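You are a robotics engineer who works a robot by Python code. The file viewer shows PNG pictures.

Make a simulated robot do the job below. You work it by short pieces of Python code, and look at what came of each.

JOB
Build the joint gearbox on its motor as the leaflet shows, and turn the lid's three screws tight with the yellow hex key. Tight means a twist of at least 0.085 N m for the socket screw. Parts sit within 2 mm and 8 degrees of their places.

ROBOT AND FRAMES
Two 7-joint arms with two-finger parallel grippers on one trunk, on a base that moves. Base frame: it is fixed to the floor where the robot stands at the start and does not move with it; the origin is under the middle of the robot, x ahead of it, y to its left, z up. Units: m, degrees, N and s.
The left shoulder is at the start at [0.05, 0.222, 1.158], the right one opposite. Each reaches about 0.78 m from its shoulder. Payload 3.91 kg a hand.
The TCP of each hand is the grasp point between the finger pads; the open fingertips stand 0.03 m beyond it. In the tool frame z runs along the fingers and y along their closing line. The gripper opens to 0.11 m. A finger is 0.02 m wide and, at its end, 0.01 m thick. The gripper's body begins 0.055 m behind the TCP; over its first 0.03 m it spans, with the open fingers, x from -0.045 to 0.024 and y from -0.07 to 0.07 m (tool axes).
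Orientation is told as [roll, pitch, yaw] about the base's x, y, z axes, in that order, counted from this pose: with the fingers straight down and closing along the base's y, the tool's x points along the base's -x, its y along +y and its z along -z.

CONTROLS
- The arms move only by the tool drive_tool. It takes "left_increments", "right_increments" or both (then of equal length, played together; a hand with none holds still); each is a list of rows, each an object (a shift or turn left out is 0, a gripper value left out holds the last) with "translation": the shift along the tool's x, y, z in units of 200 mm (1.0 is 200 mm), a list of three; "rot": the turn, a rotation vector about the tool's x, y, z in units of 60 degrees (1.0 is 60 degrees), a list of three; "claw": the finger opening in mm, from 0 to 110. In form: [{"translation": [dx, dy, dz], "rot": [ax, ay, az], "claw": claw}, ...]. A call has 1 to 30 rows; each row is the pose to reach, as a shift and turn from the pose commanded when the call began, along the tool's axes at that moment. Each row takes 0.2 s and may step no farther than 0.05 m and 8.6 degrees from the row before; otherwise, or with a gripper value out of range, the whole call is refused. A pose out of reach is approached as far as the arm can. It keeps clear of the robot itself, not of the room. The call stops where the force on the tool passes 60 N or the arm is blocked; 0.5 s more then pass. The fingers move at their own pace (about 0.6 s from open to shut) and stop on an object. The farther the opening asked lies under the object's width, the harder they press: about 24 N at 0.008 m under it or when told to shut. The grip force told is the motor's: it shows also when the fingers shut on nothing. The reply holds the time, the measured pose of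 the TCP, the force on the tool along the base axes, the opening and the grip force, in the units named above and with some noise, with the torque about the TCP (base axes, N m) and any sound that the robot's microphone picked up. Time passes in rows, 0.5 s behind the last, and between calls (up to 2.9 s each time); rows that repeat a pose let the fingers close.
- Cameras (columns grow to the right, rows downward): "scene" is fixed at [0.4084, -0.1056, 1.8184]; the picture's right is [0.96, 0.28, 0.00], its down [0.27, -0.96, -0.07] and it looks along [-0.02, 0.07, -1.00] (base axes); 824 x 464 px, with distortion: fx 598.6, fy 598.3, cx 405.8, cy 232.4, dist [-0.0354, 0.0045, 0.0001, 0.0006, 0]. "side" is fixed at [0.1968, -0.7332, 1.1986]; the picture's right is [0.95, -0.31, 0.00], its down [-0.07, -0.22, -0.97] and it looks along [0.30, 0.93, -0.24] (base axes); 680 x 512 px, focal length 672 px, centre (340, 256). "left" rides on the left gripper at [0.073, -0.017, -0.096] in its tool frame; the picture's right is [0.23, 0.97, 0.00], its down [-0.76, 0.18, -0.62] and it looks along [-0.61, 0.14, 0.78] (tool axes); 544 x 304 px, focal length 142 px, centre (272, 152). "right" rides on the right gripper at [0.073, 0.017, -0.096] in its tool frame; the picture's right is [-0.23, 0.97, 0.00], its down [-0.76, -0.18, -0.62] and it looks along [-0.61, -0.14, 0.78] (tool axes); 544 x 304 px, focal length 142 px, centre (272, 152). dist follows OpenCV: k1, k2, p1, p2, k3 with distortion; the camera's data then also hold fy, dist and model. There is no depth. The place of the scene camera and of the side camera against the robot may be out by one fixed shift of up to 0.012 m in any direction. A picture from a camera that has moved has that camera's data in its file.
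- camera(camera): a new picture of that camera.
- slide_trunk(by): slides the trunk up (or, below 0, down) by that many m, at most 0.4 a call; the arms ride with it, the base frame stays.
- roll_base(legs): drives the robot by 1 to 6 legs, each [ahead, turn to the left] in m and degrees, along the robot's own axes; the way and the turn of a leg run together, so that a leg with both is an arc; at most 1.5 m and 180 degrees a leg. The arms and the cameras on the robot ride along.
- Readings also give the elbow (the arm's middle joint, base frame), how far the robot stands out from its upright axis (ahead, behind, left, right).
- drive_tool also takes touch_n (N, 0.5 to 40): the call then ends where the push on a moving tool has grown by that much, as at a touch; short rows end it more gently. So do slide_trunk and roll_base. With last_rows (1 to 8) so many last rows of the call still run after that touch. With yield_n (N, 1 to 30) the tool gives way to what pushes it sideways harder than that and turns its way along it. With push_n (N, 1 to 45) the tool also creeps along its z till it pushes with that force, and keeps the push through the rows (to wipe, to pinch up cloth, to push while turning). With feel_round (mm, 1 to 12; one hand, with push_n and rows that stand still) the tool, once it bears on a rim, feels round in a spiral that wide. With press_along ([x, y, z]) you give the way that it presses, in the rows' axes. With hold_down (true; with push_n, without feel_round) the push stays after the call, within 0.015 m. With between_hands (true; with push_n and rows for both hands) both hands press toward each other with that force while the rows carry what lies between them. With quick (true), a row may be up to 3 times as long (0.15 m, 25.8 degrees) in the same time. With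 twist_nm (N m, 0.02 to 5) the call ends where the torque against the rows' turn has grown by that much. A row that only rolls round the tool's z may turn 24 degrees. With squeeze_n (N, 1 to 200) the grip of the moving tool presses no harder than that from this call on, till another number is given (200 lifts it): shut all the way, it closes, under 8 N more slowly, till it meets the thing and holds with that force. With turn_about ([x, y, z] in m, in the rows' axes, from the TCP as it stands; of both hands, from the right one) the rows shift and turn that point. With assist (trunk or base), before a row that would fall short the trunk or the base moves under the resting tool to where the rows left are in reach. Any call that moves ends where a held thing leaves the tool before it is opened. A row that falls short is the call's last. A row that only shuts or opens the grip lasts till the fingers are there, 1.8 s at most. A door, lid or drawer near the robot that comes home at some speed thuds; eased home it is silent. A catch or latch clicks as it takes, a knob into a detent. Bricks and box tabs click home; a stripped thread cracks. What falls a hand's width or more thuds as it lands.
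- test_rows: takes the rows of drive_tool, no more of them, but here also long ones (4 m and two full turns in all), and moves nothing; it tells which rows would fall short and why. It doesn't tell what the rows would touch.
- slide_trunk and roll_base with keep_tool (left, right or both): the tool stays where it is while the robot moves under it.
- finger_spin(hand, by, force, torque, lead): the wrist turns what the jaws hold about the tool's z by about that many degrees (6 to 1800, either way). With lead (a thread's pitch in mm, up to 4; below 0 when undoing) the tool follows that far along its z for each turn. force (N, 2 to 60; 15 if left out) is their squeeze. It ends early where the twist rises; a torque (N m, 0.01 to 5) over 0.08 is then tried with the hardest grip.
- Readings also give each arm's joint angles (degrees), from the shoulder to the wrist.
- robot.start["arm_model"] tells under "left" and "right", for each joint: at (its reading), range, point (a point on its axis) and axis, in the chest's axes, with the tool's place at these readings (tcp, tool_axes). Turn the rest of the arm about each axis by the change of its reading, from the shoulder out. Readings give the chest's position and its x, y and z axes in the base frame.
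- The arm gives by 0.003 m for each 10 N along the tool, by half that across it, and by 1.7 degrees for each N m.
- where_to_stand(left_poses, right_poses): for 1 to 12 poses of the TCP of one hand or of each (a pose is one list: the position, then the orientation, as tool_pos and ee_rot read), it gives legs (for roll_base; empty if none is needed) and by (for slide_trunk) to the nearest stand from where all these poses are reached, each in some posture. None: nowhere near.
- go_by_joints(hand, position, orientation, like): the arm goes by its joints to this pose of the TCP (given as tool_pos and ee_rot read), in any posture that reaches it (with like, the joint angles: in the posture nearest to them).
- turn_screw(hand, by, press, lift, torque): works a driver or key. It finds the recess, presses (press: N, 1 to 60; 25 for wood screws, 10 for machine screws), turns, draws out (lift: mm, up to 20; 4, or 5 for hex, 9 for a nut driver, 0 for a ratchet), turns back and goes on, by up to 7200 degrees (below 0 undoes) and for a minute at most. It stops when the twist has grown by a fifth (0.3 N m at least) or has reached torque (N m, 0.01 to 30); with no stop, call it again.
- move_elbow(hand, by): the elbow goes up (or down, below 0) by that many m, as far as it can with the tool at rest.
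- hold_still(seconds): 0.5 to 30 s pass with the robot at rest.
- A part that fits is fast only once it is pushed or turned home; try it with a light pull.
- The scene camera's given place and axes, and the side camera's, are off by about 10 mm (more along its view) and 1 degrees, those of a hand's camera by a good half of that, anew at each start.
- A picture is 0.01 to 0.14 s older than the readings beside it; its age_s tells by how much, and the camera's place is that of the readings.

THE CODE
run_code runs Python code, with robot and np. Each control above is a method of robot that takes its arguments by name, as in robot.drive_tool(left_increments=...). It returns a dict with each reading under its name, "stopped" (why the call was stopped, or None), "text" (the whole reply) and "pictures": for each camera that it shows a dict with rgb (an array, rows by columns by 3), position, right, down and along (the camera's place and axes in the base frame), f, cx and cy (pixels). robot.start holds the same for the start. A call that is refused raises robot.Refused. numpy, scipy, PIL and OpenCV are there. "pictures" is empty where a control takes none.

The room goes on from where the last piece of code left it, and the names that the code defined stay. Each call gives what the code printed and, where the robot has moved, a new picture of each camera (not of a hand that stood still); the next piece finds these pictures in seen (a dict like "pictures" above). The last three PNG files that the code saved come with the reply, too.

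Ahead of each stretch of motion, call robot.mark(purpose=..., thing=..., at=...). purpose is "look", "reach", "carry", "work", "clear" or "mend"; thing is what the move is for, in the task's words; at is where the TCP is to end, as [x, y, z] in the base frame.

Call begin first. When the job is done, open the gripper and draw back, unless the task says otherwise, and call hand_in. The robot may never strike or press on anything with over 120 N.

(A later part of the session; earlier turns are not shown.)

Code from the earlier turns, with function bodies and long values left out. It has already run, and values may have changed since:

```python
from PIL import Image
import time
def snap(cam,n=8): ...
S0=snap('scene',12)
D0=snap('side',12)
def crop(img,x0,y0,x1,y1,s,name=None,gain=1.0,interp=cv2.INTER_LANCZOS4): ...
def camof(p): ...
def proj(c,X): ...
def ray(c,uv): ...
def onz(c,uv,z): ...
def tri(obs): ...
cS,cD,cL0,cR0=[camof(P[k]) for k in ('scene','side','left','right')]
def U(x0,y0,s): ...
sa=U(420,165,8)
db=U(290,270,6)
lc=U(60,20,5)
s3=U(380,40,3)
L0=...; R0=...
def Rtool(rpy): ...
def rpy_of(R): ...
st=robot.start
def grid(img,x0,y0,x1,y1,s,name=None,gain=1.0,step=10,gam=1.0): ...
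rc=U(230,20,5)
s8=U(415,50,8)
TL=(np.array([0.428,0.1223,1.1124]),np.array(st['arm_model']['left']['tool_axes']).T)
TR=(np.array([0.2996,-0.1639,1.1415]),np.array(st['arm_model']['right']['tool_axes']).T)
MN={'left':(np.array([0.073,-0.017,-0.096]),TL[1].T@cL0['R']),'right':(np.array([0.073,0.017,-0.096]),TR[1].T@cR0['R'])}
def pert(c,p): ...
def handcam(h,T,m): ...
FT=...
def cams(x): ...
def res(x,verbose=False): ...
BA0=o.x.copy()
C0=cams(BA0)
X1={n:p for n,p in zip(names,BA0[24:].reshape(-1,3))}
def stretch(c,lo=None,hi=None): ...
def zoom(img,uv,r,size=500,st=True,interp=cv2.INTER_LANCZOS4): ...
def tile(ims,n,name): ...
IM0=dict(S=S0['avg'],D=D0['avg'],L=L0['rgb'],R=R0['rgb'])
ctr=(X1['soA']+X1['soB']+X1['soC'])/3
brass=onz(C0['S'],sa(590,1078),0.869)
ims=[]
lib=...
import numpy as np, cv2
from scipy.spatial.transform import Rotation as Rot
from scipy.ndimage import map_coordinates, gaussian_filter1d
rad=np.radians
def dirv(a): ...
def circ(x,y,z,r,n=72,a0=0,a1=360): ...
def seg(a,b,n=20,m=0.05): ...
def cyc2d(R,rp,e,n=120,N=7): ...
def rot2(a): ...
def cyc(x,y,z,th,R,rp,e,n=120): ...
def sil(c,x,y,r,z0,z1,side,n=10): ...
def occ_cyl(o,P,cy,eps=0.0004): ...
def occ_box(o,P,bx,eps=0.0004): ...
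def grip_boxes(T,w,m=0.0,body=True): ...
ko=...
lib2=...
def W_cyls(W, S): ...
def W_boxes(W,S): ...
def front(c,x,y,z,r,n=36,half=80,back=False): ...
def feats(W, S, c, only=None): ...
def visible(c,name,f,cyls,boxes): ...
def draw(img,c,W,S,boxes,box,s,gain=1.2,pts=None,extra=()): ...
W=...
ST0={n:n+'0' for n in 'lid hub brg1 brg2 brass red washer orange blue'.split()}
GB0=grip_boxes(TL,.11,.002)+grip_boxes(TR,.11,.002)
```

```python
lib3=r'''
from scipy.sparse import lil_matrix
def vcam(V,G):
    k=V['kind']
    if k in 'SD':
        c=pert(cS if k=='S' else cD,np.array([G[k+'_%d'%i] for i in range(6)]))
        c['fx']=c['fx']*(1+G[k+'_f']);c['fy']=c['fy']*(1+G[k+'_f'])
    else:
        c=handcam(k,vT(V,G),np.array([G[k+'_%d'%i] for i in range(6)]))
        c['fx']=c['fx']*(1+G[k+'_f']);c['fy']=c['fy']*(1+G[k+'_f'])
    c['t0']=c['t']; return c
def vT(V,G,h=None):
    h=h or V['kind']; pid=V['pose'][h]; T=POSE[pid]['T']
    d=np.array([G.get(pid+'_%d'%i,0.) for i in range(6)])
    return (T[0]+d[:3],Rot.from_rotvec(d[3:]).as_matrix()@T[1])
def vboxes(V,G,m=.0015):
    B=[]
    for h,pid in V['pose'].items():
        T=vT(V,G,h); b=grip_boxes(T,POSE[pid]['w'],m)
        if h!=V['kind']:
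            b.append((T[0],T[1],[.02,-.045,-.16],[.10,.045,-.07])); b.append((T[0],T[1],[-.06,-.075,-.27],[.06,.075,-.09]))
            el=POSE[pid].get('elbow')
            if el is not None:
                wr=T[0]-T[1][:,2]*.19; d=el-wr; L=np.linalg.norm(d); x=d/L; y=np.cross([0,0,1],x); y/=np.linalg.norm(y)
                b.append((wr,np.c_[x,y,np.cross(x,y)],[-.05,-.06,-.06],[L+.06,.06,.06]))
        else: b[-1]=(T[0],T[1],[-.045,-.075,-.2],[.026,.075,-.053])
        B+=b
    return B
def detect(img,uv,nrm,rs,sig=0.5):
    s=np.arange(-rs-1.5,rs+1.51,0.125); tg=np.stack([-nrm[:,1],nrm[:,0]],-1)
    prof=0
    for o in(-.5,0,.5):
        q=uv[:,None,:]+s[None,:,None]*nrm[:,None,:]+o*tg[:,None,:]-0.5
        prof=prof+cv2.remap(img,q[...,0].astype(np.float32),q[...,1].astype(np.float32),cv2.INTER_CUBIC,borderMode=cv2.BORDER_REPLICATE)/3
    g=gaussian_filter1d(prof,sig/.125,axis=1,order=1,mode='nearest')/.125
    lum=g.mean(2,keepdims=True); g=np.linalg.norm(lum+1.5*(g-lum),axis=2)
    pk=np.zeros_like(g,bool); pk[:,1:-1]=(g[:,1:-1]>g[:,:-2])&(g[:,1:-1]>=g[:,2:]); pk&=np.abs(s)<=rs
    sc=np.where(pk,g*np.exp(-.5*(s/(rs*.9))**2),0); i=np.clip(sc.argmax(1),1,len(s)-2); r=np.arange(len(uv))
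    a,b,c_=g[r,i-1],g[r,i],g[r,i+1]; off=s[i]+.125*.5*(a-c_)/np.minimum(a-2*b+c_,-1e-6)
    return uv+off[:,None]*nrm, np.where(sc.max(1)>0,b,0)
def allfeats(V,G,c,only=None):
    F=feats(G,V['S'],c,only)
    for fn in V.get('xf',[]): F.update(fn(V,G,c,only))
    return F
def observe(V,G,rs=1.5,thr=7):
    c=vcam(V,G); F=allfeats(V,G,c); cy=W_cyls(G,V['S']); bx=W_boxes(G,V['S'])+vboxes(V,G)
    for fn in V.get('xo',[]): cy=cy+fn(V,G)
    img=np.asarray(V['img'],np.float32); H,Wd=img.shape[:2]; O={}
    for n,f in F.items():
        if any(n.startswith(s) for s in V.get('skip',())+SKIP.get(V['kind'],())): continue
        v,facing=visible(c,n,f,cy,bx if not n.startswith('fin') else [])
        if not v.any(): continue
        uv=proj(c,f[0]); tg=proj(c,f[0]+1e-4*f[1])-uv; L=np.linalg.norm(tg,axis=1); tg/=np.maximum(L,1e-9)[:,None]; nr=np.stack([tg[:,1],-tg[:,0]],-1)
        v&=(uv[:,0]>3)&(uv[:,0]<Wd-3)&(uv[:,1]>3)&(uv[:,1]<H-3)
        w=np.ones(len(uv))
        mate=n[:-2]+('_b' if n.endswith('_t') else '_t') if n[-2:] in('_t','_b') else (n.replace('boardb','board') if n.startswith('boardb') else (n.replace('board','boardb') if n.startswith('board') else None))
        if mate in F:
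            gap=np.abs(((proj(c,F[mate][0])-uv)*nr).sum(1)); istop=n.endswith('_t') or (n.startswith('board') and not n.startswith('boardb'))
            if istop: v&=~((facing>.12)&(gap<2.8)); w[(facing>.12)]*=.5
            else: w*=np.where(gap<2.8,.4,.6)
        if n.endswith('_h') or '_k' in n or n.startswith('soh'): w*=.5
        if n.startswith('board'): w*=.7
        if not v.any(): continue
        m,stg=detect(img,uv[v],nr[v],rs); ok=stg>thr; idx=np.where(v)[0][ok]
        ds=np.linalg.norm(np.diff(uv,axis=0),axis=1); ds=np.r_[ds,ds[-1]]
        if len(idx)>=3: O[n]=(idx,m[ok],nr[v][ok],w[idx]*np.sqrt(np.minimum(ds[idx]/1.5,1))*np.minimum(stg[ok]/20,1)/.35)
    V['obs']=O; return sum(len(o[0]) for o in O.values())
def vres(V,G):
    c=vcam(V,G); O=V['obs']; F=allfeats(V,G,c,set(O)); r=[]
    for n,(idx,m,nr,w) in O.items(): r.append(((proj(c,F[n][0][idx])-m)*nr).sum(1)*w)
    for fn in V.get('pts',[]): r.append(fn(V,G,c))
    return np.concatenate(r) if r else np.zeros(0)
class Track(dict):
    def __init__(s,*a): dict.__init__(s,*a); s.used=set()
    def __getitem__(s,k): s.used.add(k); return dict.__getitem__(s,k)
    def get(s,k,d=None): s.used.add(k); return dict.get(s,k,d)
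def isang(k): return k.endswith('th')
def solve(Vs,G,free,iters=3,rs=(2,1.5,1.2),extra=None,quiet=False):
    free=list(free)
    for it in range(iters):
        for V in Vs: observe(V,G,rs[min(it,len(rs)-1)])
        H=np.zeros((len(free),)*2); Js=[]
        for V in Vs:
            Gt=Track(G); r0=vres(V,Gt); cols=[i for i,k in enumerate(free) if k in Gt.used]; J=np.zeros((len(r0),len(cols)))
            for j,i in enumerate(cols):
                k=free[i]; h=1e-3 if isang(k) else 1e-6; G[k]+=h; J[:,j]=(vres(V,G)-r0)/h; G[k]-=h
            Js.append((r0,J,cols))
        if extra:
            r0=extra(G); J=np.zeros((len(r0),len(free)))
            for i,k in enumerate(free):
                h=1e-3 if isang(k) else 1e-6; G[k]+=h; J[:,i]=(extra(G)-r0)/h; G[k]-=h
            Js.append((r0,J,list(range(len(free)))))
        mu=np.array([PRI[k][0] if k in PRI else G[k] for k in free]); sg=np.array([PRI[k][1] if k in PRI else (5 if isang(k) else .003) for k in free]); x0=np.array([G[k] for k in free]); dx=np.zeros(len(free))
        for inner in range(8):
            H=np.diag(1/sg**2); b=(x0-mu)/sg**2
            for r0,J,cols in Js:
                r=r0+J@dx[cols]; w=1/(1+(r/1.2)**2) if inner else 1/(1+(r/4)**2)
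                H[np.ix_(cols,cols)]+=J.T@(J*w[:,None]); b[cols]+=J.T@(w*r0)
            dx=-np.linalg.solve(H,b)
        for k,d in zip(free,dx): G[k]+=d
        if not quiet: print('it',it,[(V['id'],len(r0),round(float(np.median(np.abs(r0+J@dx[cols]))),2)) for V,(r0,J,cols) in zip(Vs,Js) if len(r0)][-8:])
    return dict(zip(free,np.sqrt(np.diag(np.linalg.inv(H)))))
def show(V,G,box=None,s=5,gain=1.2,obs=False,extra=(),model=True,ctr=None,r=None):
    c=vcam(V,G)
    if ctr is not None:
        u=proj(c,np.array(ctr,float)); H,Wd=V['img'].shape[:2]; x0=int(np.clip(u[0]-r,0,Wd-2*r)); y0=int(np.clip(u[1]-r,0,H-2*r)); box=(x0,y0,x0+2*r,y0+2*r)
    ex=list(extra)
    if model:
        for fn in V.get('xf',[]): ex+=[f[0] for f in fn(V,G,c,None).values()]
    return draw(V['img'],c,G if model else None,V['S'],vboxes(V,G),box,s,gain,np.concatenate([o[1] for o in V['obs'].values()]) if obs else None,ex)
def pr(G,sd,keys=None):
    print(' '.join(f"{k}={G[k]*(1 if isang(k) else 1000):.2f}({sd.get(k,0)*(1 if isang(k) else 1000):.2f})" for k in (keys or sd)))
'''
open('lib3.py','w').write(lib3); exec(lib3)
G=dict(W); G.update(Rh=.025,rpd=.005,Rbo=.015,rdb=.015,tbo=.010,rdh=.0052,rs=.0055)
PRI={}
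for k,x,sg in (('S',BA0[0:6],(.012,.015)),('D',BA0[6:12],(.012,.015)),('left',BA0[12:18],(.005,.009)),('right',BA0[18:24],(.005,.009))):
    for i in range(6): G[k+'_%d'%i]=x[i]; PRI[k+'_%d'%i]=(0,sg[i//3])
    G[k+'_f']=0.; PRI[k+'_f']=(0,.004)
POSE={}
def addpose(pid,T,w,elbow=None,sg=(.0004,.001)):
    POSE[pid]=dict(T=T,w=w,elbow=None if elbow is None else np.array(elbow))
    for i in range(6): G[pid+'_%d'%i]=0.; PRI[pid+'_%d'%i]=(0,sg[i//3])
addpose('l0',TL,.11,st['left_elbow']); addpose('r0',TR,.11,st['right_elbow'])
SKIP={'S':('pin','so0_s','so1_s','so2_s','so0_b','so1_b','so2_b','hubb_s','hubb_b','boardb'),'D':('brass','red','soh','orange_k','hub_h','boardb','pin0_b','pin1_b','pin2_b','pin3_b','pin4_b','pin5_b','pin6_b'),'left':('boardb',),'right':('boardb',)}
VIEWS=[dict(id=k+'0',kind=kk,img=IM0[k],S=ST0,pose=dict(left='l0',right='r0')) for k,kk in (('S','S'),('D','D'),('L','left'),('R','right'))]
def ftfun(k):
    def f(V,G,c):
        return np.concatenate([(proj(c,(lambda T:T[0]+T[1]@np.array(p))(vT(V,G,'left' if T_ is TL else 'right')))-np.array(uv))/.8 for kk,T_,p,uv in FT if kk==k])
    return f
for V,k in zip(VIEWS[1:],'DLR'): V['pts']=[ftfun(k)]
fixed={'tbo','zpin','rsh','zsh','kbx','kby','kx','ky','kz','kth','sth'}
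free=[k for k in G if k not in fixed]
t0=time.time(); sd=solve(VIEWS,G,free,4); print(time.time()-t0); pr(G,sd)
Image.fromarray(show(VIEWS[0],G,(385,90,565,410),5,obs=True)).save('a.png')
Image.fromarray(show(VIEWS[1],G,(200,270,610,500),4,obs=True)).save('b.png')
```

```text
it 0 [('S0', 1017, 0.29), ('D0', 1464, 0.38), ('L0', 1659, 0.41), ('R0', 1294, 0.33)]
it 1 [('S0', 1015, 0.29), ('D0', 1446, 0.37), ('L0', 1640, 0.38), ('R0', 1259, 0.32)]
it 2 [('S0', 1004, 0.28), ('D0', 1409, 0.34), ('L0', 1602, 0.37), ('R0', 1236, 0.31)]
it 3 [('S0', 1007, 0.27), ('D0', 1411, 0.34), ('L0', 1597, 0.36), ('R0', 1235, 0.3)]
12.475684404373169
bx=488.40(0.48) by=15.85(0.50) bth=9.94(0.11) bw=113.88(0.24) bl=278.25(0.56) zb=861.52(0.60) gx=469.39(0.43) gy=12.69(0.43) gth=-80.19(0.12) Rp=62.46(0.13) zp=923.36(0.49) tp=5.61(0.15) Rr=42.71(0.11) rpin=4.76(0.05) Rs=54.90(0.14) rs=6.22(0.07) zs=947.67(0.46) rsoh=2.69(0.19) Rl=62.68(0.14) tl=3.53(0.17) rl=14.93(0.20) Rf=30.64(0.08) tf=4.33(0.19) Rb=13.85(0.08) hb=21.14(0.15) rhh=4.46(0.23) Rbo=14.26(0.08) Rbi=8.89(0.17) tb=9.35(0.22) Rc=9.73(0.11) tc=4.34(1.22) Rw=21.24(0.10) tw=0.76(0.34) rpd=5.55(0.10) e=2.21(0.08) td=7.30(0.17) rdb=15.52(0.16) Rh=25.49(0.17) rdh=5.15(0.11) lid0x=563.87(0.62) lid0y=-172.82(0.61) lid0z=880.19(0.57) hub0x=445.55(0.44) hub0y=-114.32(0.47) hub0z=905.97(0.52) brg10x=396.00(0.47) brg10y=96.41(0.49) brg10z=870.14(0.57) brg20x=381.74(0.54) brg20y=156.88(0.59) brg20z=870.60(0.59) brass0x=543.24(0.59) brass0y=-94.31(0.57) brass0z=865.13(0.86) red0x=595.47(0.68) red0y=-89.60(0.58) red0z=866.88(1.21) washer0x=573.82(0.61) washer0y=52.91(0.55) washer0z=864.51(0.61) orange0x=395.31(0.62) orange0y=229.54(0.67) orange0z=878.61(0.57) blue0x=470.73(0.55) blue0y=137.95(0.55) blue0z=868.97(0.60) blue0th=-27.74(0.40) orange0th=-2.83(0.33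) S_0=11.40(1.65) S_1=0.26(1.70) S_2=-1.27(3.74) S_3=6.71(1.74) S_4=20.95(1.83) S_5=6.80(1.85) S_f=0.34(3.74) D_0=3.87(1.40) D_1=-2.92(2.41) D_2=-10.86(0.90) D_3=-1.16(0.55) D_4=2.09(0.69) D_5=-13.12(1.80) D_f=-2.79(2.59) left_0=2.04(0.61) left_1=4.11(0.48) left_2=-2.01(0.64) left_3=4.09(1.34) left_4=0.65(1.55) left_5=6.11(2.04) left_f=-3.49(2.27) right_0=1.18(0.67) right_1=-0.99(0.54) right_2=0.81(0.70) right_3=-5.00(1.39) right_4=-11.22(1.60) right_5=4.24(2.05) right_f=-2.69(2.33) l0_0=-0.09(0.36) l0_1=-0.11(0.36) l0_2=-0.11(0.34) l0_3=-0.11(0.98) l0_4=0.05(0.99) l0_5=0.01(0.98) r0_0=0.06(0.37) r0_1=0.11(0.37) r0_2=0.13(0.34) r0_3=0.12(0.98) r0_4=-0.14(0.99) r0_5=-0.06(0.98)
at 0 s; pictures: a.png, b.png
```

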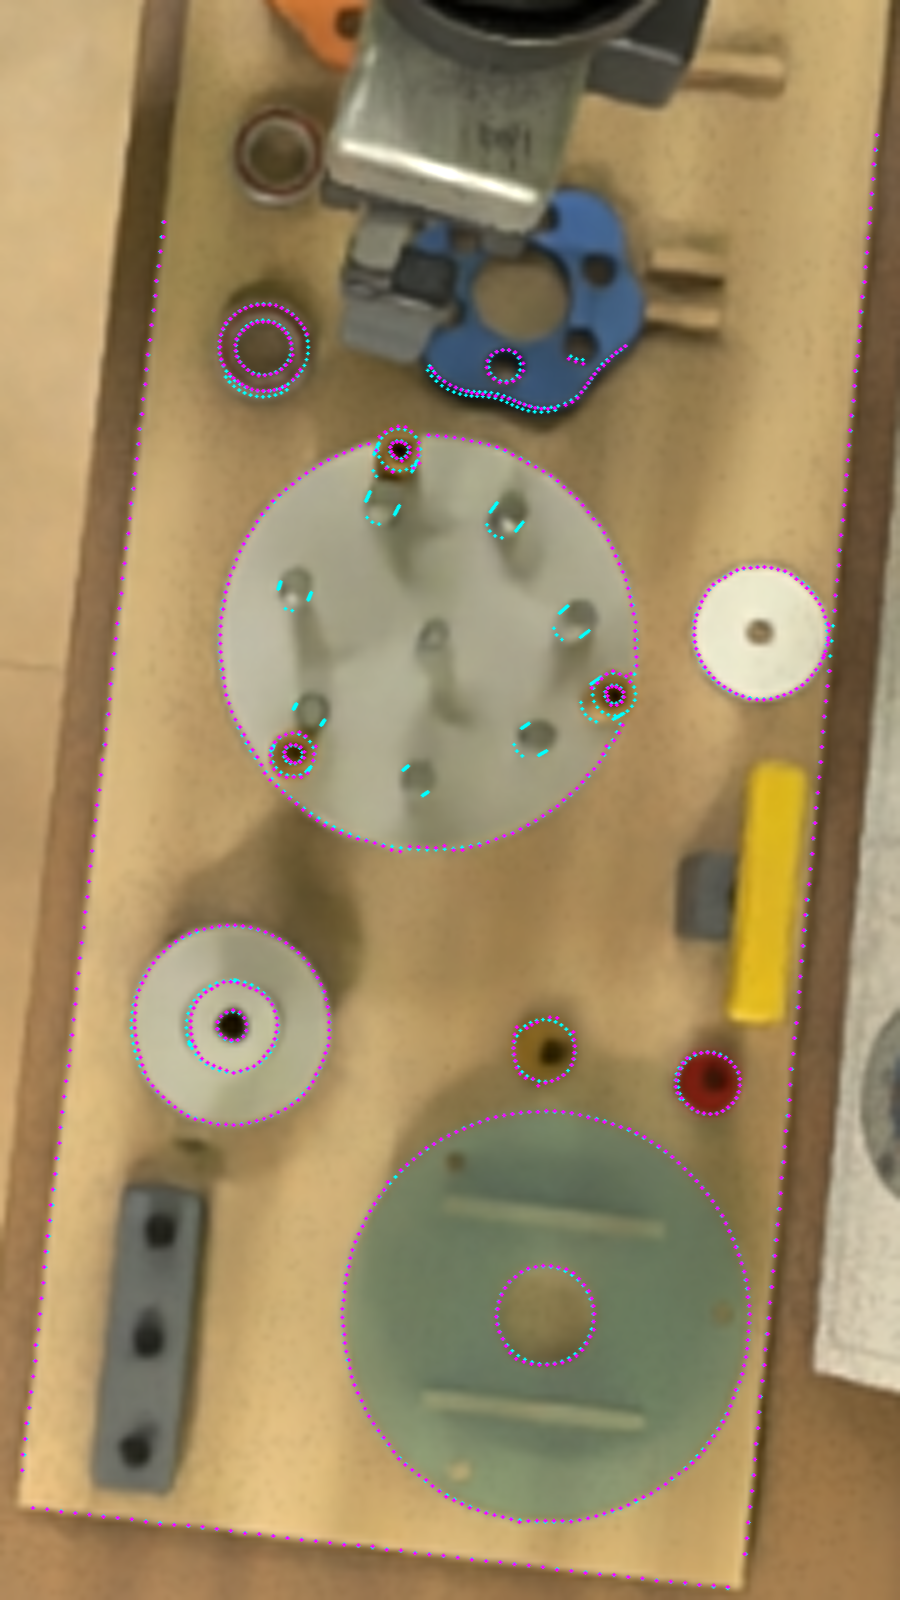

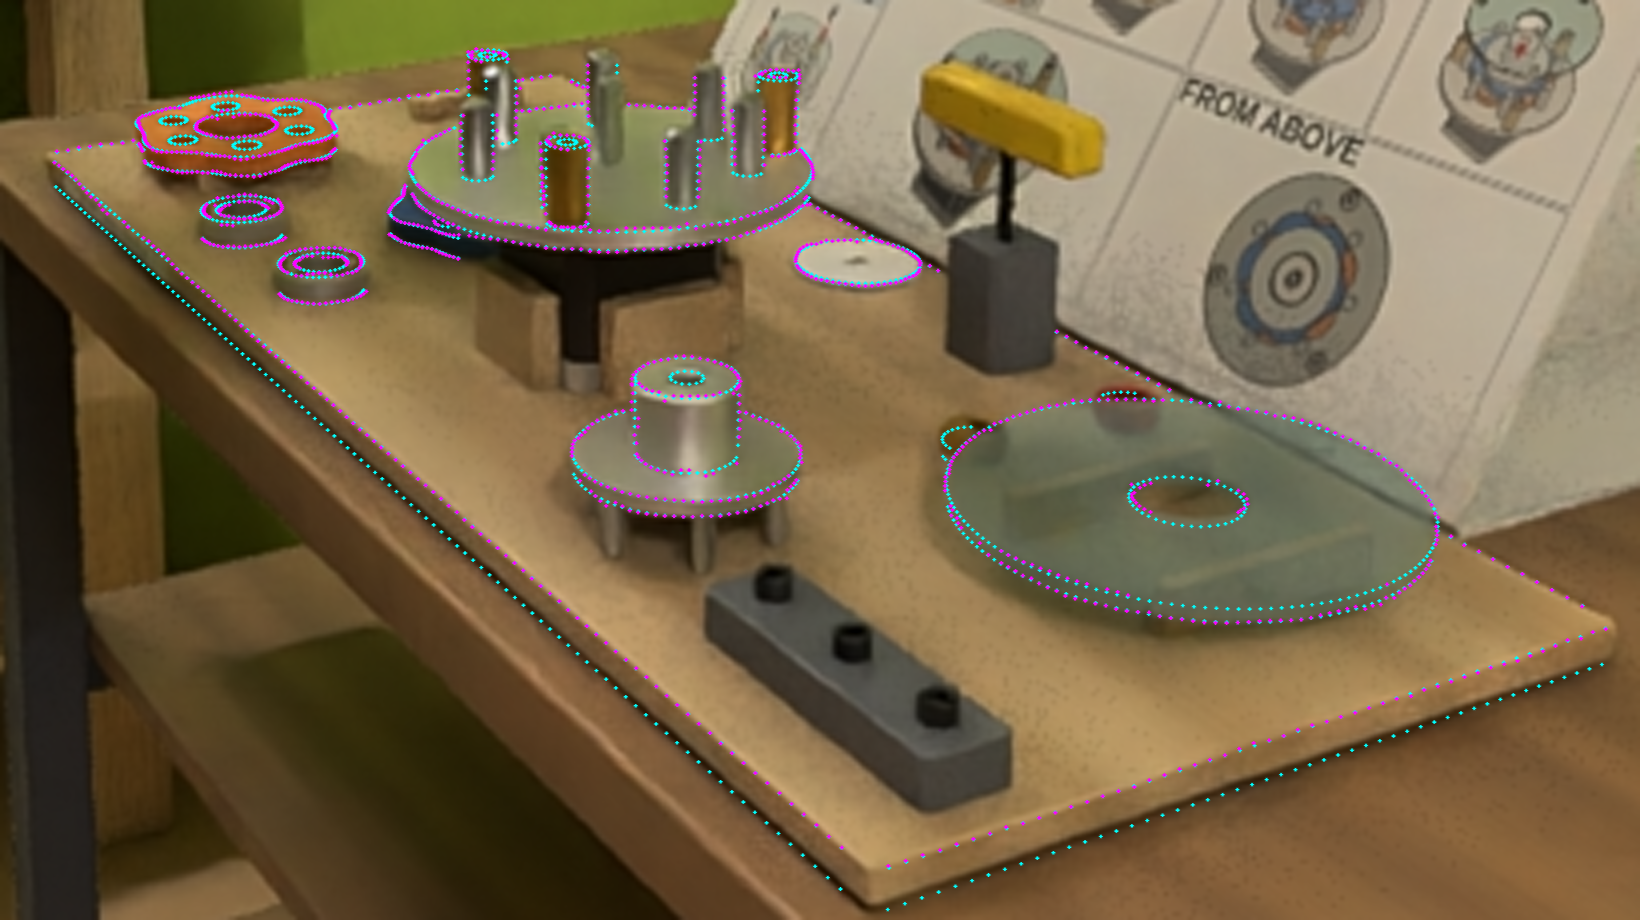

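```python
lib4=r'''
def FK(h,r):
    am=robot.start['arm_model'][h]; q=np.array(r[h+'_joint angles'])-am['at']
    R=np.eye(3); t=np.zeros(3)
    for a,p,d in zip(am['axis'],am['point'],q):
        a=np.array(a)/np.linalg.norm(a); Ri=Rot.from_rotvec(a*rad(d)).as_matrix(); ti=np.array(p)-Ri@p
        t=R@ti+t; R=R@Ri
    A=np.array(r['chest axes']).T
    return np.array(r['chest position'])+A@(R@am['tcp']+t), A@R@np.array(am['tool_axes']).T
def Ry(yaw,tilt=(0,0)):  # yaw about base z, then small tilt rotation vector about base x,y (deg)
    return Rot.from_rotvec(rad([tilt[0],tilt[1],0])).as_matrix()@Rtool([0,0,yaw])
def yaw_of(R): return np.degrees(np.arctan2(-R[1,0]-R[0,1],-R[0,0]+R[1,1]))
def tilt_of(R): z=-R[:,2]; return np.degrees(np.cross([0,0,1.],z))[:2]
def wrap(a): return (a+180)%360-180
def state(h):
    t,R=CMD[h]; y=YAW[h]+wrap(yaw_of(R)-YAW[h]); return np.r_[t,y,tilt_of(R),CLAW[h]]
def WP(h,*wps):
    # each wp: dict(p,yaw,tilt,w,r(blend),v(speed limit m/row for the leg))
    cur=state(h); L=[(cur,0,None)]
    for w in wps:
        cur=cur.copy()
        if 'p' in w: cur[:3]=w['p']
        if 'z' in w: cur[2]=w['z']
        if 'yaw' in w: cur[3]=w['yaw']
        if 'tilt' in w: cur[4:6]=w['tilt']
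        if 'w' in w: cur[6]=w['w']
        L.append((cur,w.get('r',.03),w.get('v',.036)))
    return L
def dense(L):
    Q=[l[0] for l in L]; D=[Q[0]]; Vv=[L[1][2]]
    ln=lambda a,b:max(np.linalg.norm((a-b)[:3]),1e-9)
    def line(a,b,v):
        for s in np.linspace(0,1,41)[1:]: D.append(a+(b-a)*s); Vv.append(v)
    prev=Q[0]
    for i in range(1,len(Q)):
        if i<len(Q)-1 and L[i][1]>0:
            fa=min(L[i][1]/ln(Q[i],Q[i-1]),.5 if i>1 else .9); fb=min(L[i][1]/ln(Q[i],Q[i+1]),.5 if i<len(Q)-2 else .9)
            a=Q[i]+(Q[i-1]-Q[i])*fa; b=Q[i]+(Q[i+1]-Q[i])*fb; line(prev,a,L[i][2])
            for s in np.linspace(0,1,41)[1:]: D.append((1-s)**2*a+2*s*(1-s)*Q[i]+s*s*b); Vv.append(L[i][2]*(1-s)+L[i+1][2]*s)
            prev=b
        else: line(prev,Q[i],L[i][2]); prev=Q[i]
    D=np.array(D); d=np.diff(D,axis=0)
    c=np.maximum(np.maximum(np.linalg.norm(d[:,:3],axis=1)/np.array(Vv[1:]),np.linalg.norm(d[:,3:6],axis=1)/8.0),np.abs(d[:,6])/30)+1e-9
    return D,np.r_[0,np.cumsum(c)]
def timed(L,n=None,ramp=2.5):
    D,s=dense(L); T=s[-1]
    n=n or max(int(np.ceil(T+min(ramp,T))),2)
    rp=min(ramp,n/2); t=np.linspace(0,n,n*50+1); v=np.clip(np.minimum(t,n-t)/rp,0,1); u=np.cumsum(v); u=(u-u[0])/(u[-1]-u[0])
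    ss=u[50::50]*T
    return np.array([[np.interp(x,s,D[:,j]) for j in range(7)] for x in ss])
def torows(h,Q):
    t0,R0=CMD[h]; rows=[]
    for q in Q:
        R=Ry(q[3],q[4:6]); rv=Rot.from_matrix(R0.T@R).as_rotvec()
        if rows:
            pv=np.array(rows[-1]['rot'])*np.pi/3; n=np.linalg.norm(rv)
            if n>1e-6:
                alt=rv*(1-2*np.pi/n)
                if np.linalg.norm(alt-pv)<np.linalg.norm(rv-pv): rv=alt
        rows.append(dict(translation=(R0.T@(q[:3]-t0)/.2).tolist(),rot=(rv/(np.pi/3)).tolist(),claw=float(np.clip(q[6],0,110))))
    return rows
def pad(Q,n): return np.vstack([Q,np.tile(Q[-1],(n-len(Q),1))]) if len(Q)<n else Q
def args_of(QL,QR):
    n=max(len(q) for q in(QL,QR) if q is not None); a={}
    if QL is not None: a['left_increments']=torows('left',pad(QL,n))
    if QR is not None: a['right_increments']=torows('right',pad(QR,n))
    return a
def test(QL=None,QR=None): r=robot.test_rows(**args_of(QL,QR)); print(r['text']); return r
def report(r,hs=('left','right')):
    print('t',r['time_s'],'stopped:',r['stopped'])
    for h in hs:
        p=np.array(r[h+'_tool_pos']); R=Rtool(r[h+'_ee_rot']); fk=FK(h,r)
        print(h,'pos',p,'rpy',r[h+'_ee_rot'],'F',r[h+'_force'],'M',r[h+'_torque'],'w',r[h+'_width'],'g',r[h+'_grasp_force'],'| meas-cmd',((p-CMD[h][0])*1e3).round(1),np.degrees(Rot.from_matrix(R@CMD[h][1].T).as_rotvec()).round(2),'fk-cmd',((fk[0]-CMD[h][0])*1e3).round(1),'q',r[h+'_joint angles'])
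    std=('time_s','left_','right_','trunk travel','robot x','stands out','chest')
    for ln in r['text'].split('\n'):
        if not ln.startswith(std): print('  >',ln)
def go(QL=None,QR=None,**kw):
    global LAST
    r=robot.drive_tool(**args_of(QL,QR),**kw); LAST=r; LOG.append((QL,QR,kw,{k:v for k,v in r.items() if k!='pictures'}))
    for h,Q in(('left',QL),('right',QR)):
        if Q is not None: q=Q[-1]; CMD[h]=(q[:3].copy(),Ry(q[3],q[4:6])); YAW[h]=q[3]; CLAW[h]=q[6]
    report(r,[h for h,Q in(('left',QL),('right',QR)) if Q is not None]); return r
def surf(G,S,skip=()):
    Pp=[];Nn=[]
    for x,y,r,z0,z1,n in W_cyls(G,S):
        if n in skip: continue
        if n in('orange','blue'): r=.0405
        for z in np.linspace(z0,z1,max(2,int((z1-z0)/.004))): P=circ(x,y,z,r,max(16,int(r*3000)))[0]; Pp.append(P); Nn+=[n]*len(P)
        for rr in np.arange(0,r,.004): P=circ(x,y,z1,rr,max(4,int(rr*1500)))[0]; Pp.append(P); Nn+=[n]*len(P)
    for t,R,lo,hi,n in W_boxes(G,S)+XB:
        if n in skip: continue
        g=np.stack(np.meshgrid(*[np.linspace(a,b,max(2,int((b-a)/.003))) for a,b in zip(lo,hi)]),-1).reshape(-1,3)
        g=g[((g==np.array(lo))|(g==np.array(hi))).any(1)]; Pp.append(g@R.T+t); Nn+=[n]*len(g)
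    a,b,c=X1['leafBL'],X1['leafBR'],X1['leafTL']; u,v=np.meshgrid(np.linspace(0,1,60),np.linspace(0,1,50)); P=a+u.reshape(-1,1)*(b-a)+v.reshape(-1,1)*(c-a); Pp.append(P); Nn+=['leaflet']*len(P)
    return np.vstack(Pp),np.array(Nn)
def hand_boxes(h,T,w):
    B=grip_boxes(T,w); sy=.017*(1 if h=='right' else -1)
    return B+[(T[0],T[1],[.045,sy-.025,-.15],[.10,sy+.025,-.078]),(T[0],T[1],[-.06,-.07,-.26],[.06,.07,-.09])]
def clear(h,Q,S,skip=(),top=4,w=None):
    Pp,Nn=surf(G,S,skip); best={}
    Q=np.atleast_2d(Q)
    if len(Q)>1: Q=np.array([a+(b-a)*s for a,b in zip(Q[:-1],Q[1:]) for s in(0,.33,.67)]+[Q[-1]])
    for i,q in enumerate(Q):
        T=(q[:3],Ry(q[3],q[4:6])); l=(Pp-T[0])@T[1]; m=(np.abs(l[:,:2]).max(1)<.14)&(l[:,2]<.06)
        if not m.any(): continue
        for j,(t,R,lo,hi) in enumerate(hand_boxes(h,T,q[6]/1000 if w is None else w)):
            e=np.maximum(np.array(lo)-l[m],l[m]-hi); d=np.linalg.norm(np.maximum(e,0),axis=1)+np.minimum(e.max(1),0); k=d.argmin()
            n=Nn[m][k]
            if n not in best or d[k]<best[n][0]: best[n]=(d[k],i//3,j)
    return [(str(n),round(float(v[0])*1e3,1),'row',v[1],'box',v[2]) for n,v in sorted(best.items(),key=lambda x:x[1][0])[:top]]
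'''
open('lib4.py','w').write(lib4); exec(lib4)
CMD={'left':(TL[0].copy(),Ry(0)),'right':(TR[0].copy(),Ry(0))}; YAW={'left':0,'right':0}; CLAW={'left':110,'right':110}; LOG=[]
Rz=lambda a:Rot.from_euler('z',a,degrees=True).as_matrix()
XB=[(np.array([.4488,-.2143,0]),Rz(10),[-.012,-.048,.8615],[.012,.048,.882],'holder')]
G.update(tc=.008,brass0z=.8695,red0z=.8695,Rbo=.0158,tb=.008)
ST=dict(ST0)
for yaw in(-110,-100,-90,-80,-70,-60,-50): print('brass',yaw,clear('right',[.5432,-.0943,.894,yaw,0,0,30],ST,('brass',)))
for yaw in(-110,-100,-90,-80,-70,-60,-50,70,90,110): print('red',yaw,clear('right',[.5955,-.0896,.894,yaw,0,0,30],ST,('red',)))
for yaw in(0,20,40,60): print('brg2',yaw,clear('left',[.3817,.157,.894,yaw,0,0,44],ST,('brg2',)))
QR=timed(WP('right',dict(p=[.535,-.097,1.0],yaw=-80,w=32,r=.06),dict(p=[.5432,-.0943,.915],v=.025)))
QL=timed(WP('left',dict(p=[.385,.155,.99],yaw=35,w=46,r=.05),dict(p=[.3817,.157,.92],v=.025)),len(QR))
print(len(QR),clear('right',QR,ST),clear('left',QL,ST)); test(QL,QR)
```

```text
brass -110 [('lid', -1.4, 'row', 0, 'box', 0), ('key', 9.3, 'row', 0, 'box', 6), ('plate', 35.4, 'row', 0, 'box', 5)]
brass -100 [('lid', 1.7, 'row', 0, 'box', 0), ('key', 4.2, 'row', 0, 'box', 6), ('plate', 38.2, 'row', 0, 'box', 5)]
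brass -90 [('key', 2.0, 'row', 0, 'box', 6), ('lid', 5.8, 'row', 0, 'box', 0), ('so0', 24.9, 'row', 0, 'box', 7), ('plate', 42.3, 'row', 0, 'box', 5)]
brass -80 [('key', 2.0, 'row', 0, 'box', 6), ('lid', 8.7, 'row', 0, 'box', 0), ('so0', 24.3, 'row', 0, 'box', 7), ('plate', 47.3, 'row', 0, 'box', 5)]
brass -70 [('key', 2.0, 'row', 0, 'box', 6), ('lid', 8.6, 'row', 0, 'box', 3), ('so0', 24.3, 'row', 0, 'box', 7), ('plate', 53.0, 'row', 0, 'box', 5)]
brass -60 [('key', 2.0, 'row', 0, 'box', 6), ('lid', 5.7, 'row', 0, 'box', 3), ('so0', 24.3, 'row', 0, 'box', 7), ('plate', 56.7, 'row', 0, 'box', 5)]
brass -50 [('lid', 1.6, 'row', 0, 'box', 3), ('key', 2.0, 'row', 0, 'box', 6), ('red', 17.2, 'row', 0, 'box', 0), ('so0', 24.7, 'row', 0, 'box', 7)]
red -110 [('key', -2.2, 'row', 0, 'box', 5), ('brass', 15.9, 'row', 0, 'box', 3), ('lid', 18.0, 'row', 0, 'box', 0), ('leaflet', 23.0, 'row', 0, 'box', 7)]
red -100 [('key', 1.0, 'row', 0, 'box', 5), ('lid', 14.8, 'row', 0, 'box', 3), ('leaflet', 17.8, 'row', 0, 'box', 0)]
red -90 [('key', 2.0, 'row', 0, 'box', 6), ('lid', 10.9, 'row', 0, 'box', 3), ('leaflet', 18.3, 'row', 0, 'box', 0)]
red -80 [('key', 2.0, 'row', 0, 'box', 6), ('lid', 6.9, 'row', 0, 'box', 3), ('leaflet', 19.6, 'row', 0, 'box', 0)]
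red -70 [('key', 2.0, 'row', 0, 'box', 6), ('lid', 3.6, 'row', 0, 'box', 3), ('leaflet', 18.4, 'row', 0, 'box', 0)]
red -60 [('lid', 1.2, 'row', 0, 'box', 3), ('key', 2.0, 'row', 0, 'box', 6), ('leaflet', 17.8, 'row', 0, 'box', 0)]
red -50 [('lid', 0.0, 'row', 0, 'box', 3), ('key', 2.0, 'row', 0, 'box', 2), ('leaflet', 18.2, 'row', 0, 'box', 0)]
red 70 [('key', -2.2, 'row', 0, 'box', 2), ('brass', 15.9, 'row', 0, 'box', 0), ('lid', 18.0, 'row', 0, 'box', 3), ('leaflet', 25.6, 'row', 0, 'box', 8)]
red 90 [('key', 2.0, 'row', 0, 'box', 6), ('lid', 10.9, 'row', 0, 'box', 0), ('leaflet', 18.3, 'row', 0, 'box', 3)]
red 110 [('key', 2.0, 'row', 0, 'box', 6), ('lid', 3.6, 'row', 0, 'box', 0), ('leaflet', 18.4, 'row', 0, 'box', 3)]
brg2 0 [('orange', 0.2, 'row', 0, 'box', 0), ('brg1', 13.1, 'row', 0, 'box', 3), ('so1', 24.8, 'row', 0, 'box', 6), ('plate', 65.6, 'row', 0, 'box', 5)]
brg2 20 [('orange', 1.6, 'row', 0, 'box', 0), ('brg1', 14.0, 'row', 0, 'box', 3), ('so1', 35.0, 'row', 0, 'box', 6)]
brg2 40 [('orange', 8.8, 'row', 0, 'box', 0), ('brg1', 13.9, 'row', 0, 'box', 3), ('so1', 37.3, 'row', 0, 'box', 6), ('plate', 64.3, 'row', 0, 'box', 5)]
brg2 60 [('blue', 17.1, 'row', 0, 'box', 3), ('orange', 19.1, 'row', 0, 'box', 0), ('so1', 36.0, 'row', 0, 'box', 6)]
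16 [('key', 6.9, 'row', 15, 'box', 1), ('lid', 10.1, 'row', 15, 'box', 0), ('so0', 45.3, 'row', 15, 'box', 7), ('plate', 46.5, 'row', 13, 'box', 4)] [('orange', 12.9, 'row', 15, 'box', 0), ('brg2', 20.7, 'row', 15, 'box', 3), ('so1', 46.8, 'row', 15, 'box', 6), ('plate', 63.9, 'row', 12, 'box', 4)]
every row is in reach
at 0 s; pictures: scene, side
```

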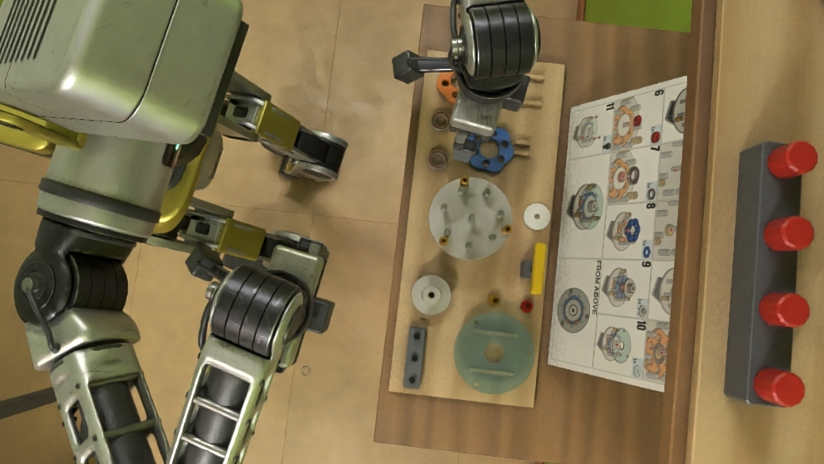

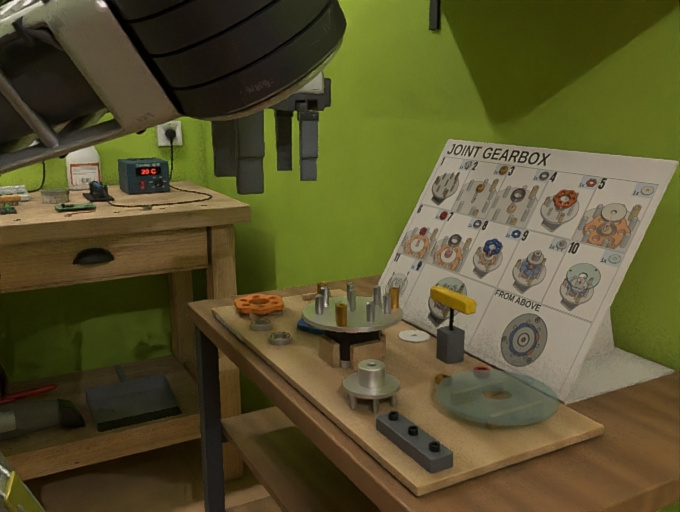

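```python
QR=timed(WP('right',dict(p=[.533,-.098,1.0],yaw=-82,w=32,r=.06),dict(p=[.5432,-.0943,.918],v=.025)))
QL=timed(WP('left',dict(p=[.385,.155,.99],yaw=45,w=46,r=.05),dict(p=[.3817,.157,.92],v=.025)),len(QR))
print(len(QR),clear('right',QR,ST),clear('left',QL,ST))
robot.mark(purpose='reach',thing='brass cam (right hand) and first bearing (left hand)',at=[.5432,-.0943,.918])
r=go(QL,QR)
print(r['text']); print(r['pictures'].keys())
```

```text
16 [('key', 7.3, 'row', 15, 'box', 1), ('lid', 11.4, 'row', 15, 'box', 0), ('plate', 45.3, 'row', 13, 'box', 4), ('so0', 48.3, 'row', 15, 'box', 7)] [('orange', 15.9, 'row', 15, 'box', 0), ('brg2', 20.7, 'row', 15, 'box', 3), ('so1', 44.9, 'row', 15, 'box', 6), ('plate', 62.7, 'row', 13, 'box', 4)]
t 3.6 stopped: None
left pos [0.3823 0.1578 0.9208] rpy [0.3, 0.0, 45.2] F [-0.5, 0.2, 1.0] M [0.01, 0.0, -0.01] w 0.0461 g 0.0 | meas-cmd [0.6 0.8 0.8] [0.21 0.21 0.2 ] fk-cmd [0.3 0.9 0.9] q [88.9, 45.5, -97.6, 116.6, -94.5, 83.0, -63.4]
right pos [ 0.5426 -0.0946  0.9171] rpy [-0.3, 0.2, -81.7] F [-0.1, -0.4, -0.6] M [0.03, 0.01, 0.02] w 0.032 g 0.1 | meas-cmd [-0.6 -0.3 -0.9] [0.16 0.33 0.3 ] fk-cmd [-1.2  1.  -1.1] q [89.2, 17.8, -98.6, 66.3, -86.8, 81.8, -50.0]
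  > left joints allow a turn about the tool's z of: [100.0, -230.0]
  > right joints allow a turn about the tool's z of: [220.0, -120.0]
time_s: 3.6
left_tool_pos: [0.3823, 0.1578, 0.9208]
left_ee_rot: [0.3, 0.0, 45.2]
left_force: [-0.5, 0.2, 1.0]
left_torque: [0.01, 0.0, -0.01]
left_width: 0.0461
left_grasp_force: 0.0
left_joint angles: [88.9, 45.5, -97.6, 116.6, -94.5, 83.0, -63.4]
left_elbow: [0.2734, 0.4217, 1.149]
right_tool_pos: [0.5426, -0.0946, 0.9171]
right_ee_rot: [-0.3, 0.2, -81.7]
right_force: [-0.1, -0.4, -0.6]
right_torque: [0.03, 0.01, 0.02]
right_width: 0.032
right_grasp_force: 0.1
right_joint angles: [89.2, 17.8, -98.6, 66.3, -86.8, 81.8, -50.0]
right_elbow: [0.3364, -0.2965, 1.1504]
left joints allow a turn about the tool's z of: [100.0, -230.0]
right joints allow a turn about the tool's z of: [220.0, -120.0]
trunk travel left (down, up): [-0.4, 0.082]
robot x, y, heading: [0.0029, -0.0009, 0.1]
stands out: [0.602, 0.293, 0.483, 0.362]
chest position: [-0.0004, 0.0012, 1.1551]
chest axes: [[1.0, 0.0, -0.0001], [0.0, 1.0, 0.0], [0.0001, 0.0, 1.0]]
dict_keys([])
at 4 s; pictures: scene, right, left, side
```

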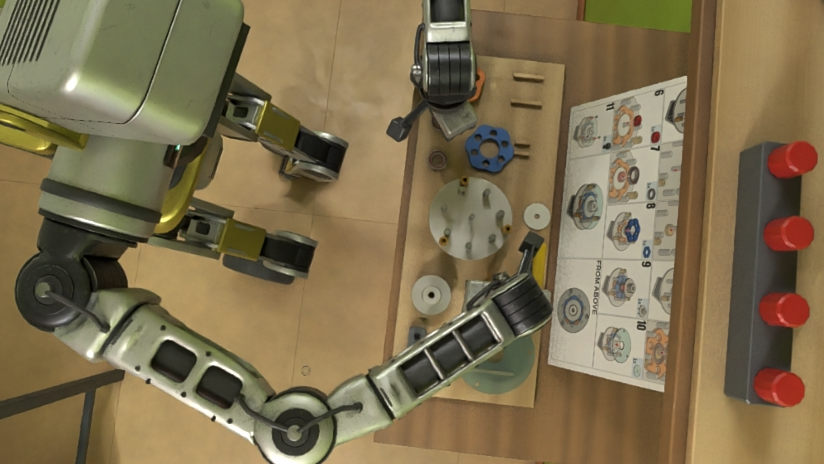

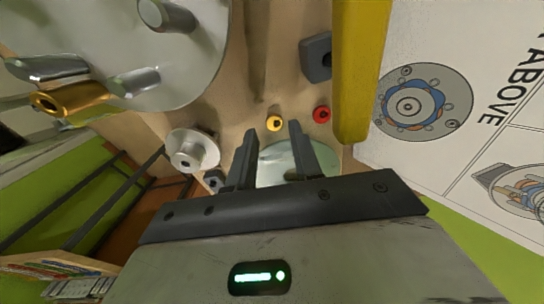

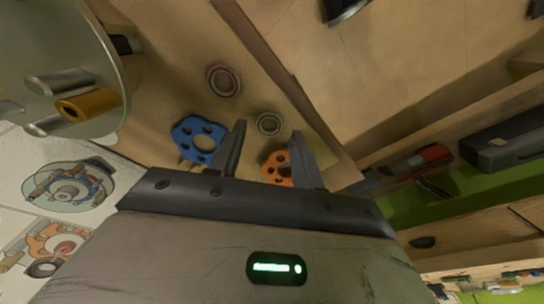

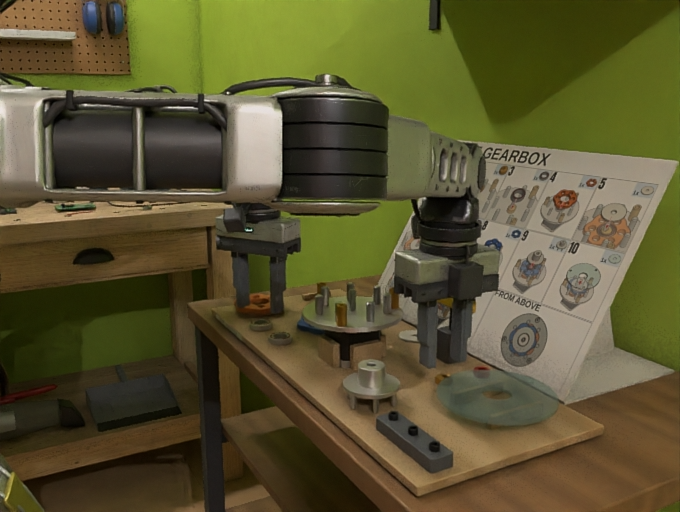

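```python
def T_from_cam(h,p):
    c=camof(p); R=c['R']@MN[h][1].T; return c['t']-R@MN[h][0],R
for h in('left','right'):
    T=T_from_cam(h,seen[h]); print(h,seen[h]['age_s'],T[0].round(4),rpy_of(T[1]).round(2),LAST[h+'_tool_pos'],LAST[h+'_ee_rot'],FK(h,LAST)[0].round(4),rpy_of(FK(h,LAST)[1]).round(2))
    p=robot.camera(camera=h)['pictures'][h]; T=T_from_cam(h,p); print('  again',p['age_s'],T[0].round(4),rpy_of(T[1]).round(2))
grid(seen['right']['rgb'],225,85,345,165,12,'a.png',1.3)
grid(seen['right']['rgb'],360,50,490,150,9,'b.png',1.3)
grid(seen['left']['rgb'],160,50,330,190,8,'c.png',1.6)
```

```text
left 0.123 [0.3838 0.1562 0.9196] [ 0.15 -0.08 45.13] [0.3823, 0.1578, 0.9208] [0.3, 0.0, 45.2] [0.382  0.1579 0.9209] [ 0.11 -0.09 45.17]
  again 0.123 [0.3838 0.1562 0.9196] [ 0.15 -0.08 45.13]
right 0.098 [ 0.5446 -0.0957  0.9183] [ -0.21   0.13 -81.83] [0.5426, -0.0946, 0.9171] [-0.3, 0.2, -81.7] [ 0.542  -0.0933  0.9169] [ -0.37   0.12 -81.71]
  again 0.098 [ 0.5446 -0.0957  0.9183] [ -0.21   0.13 -81.83]
at 4 s; pictures: a.png, b.png, c.png
```

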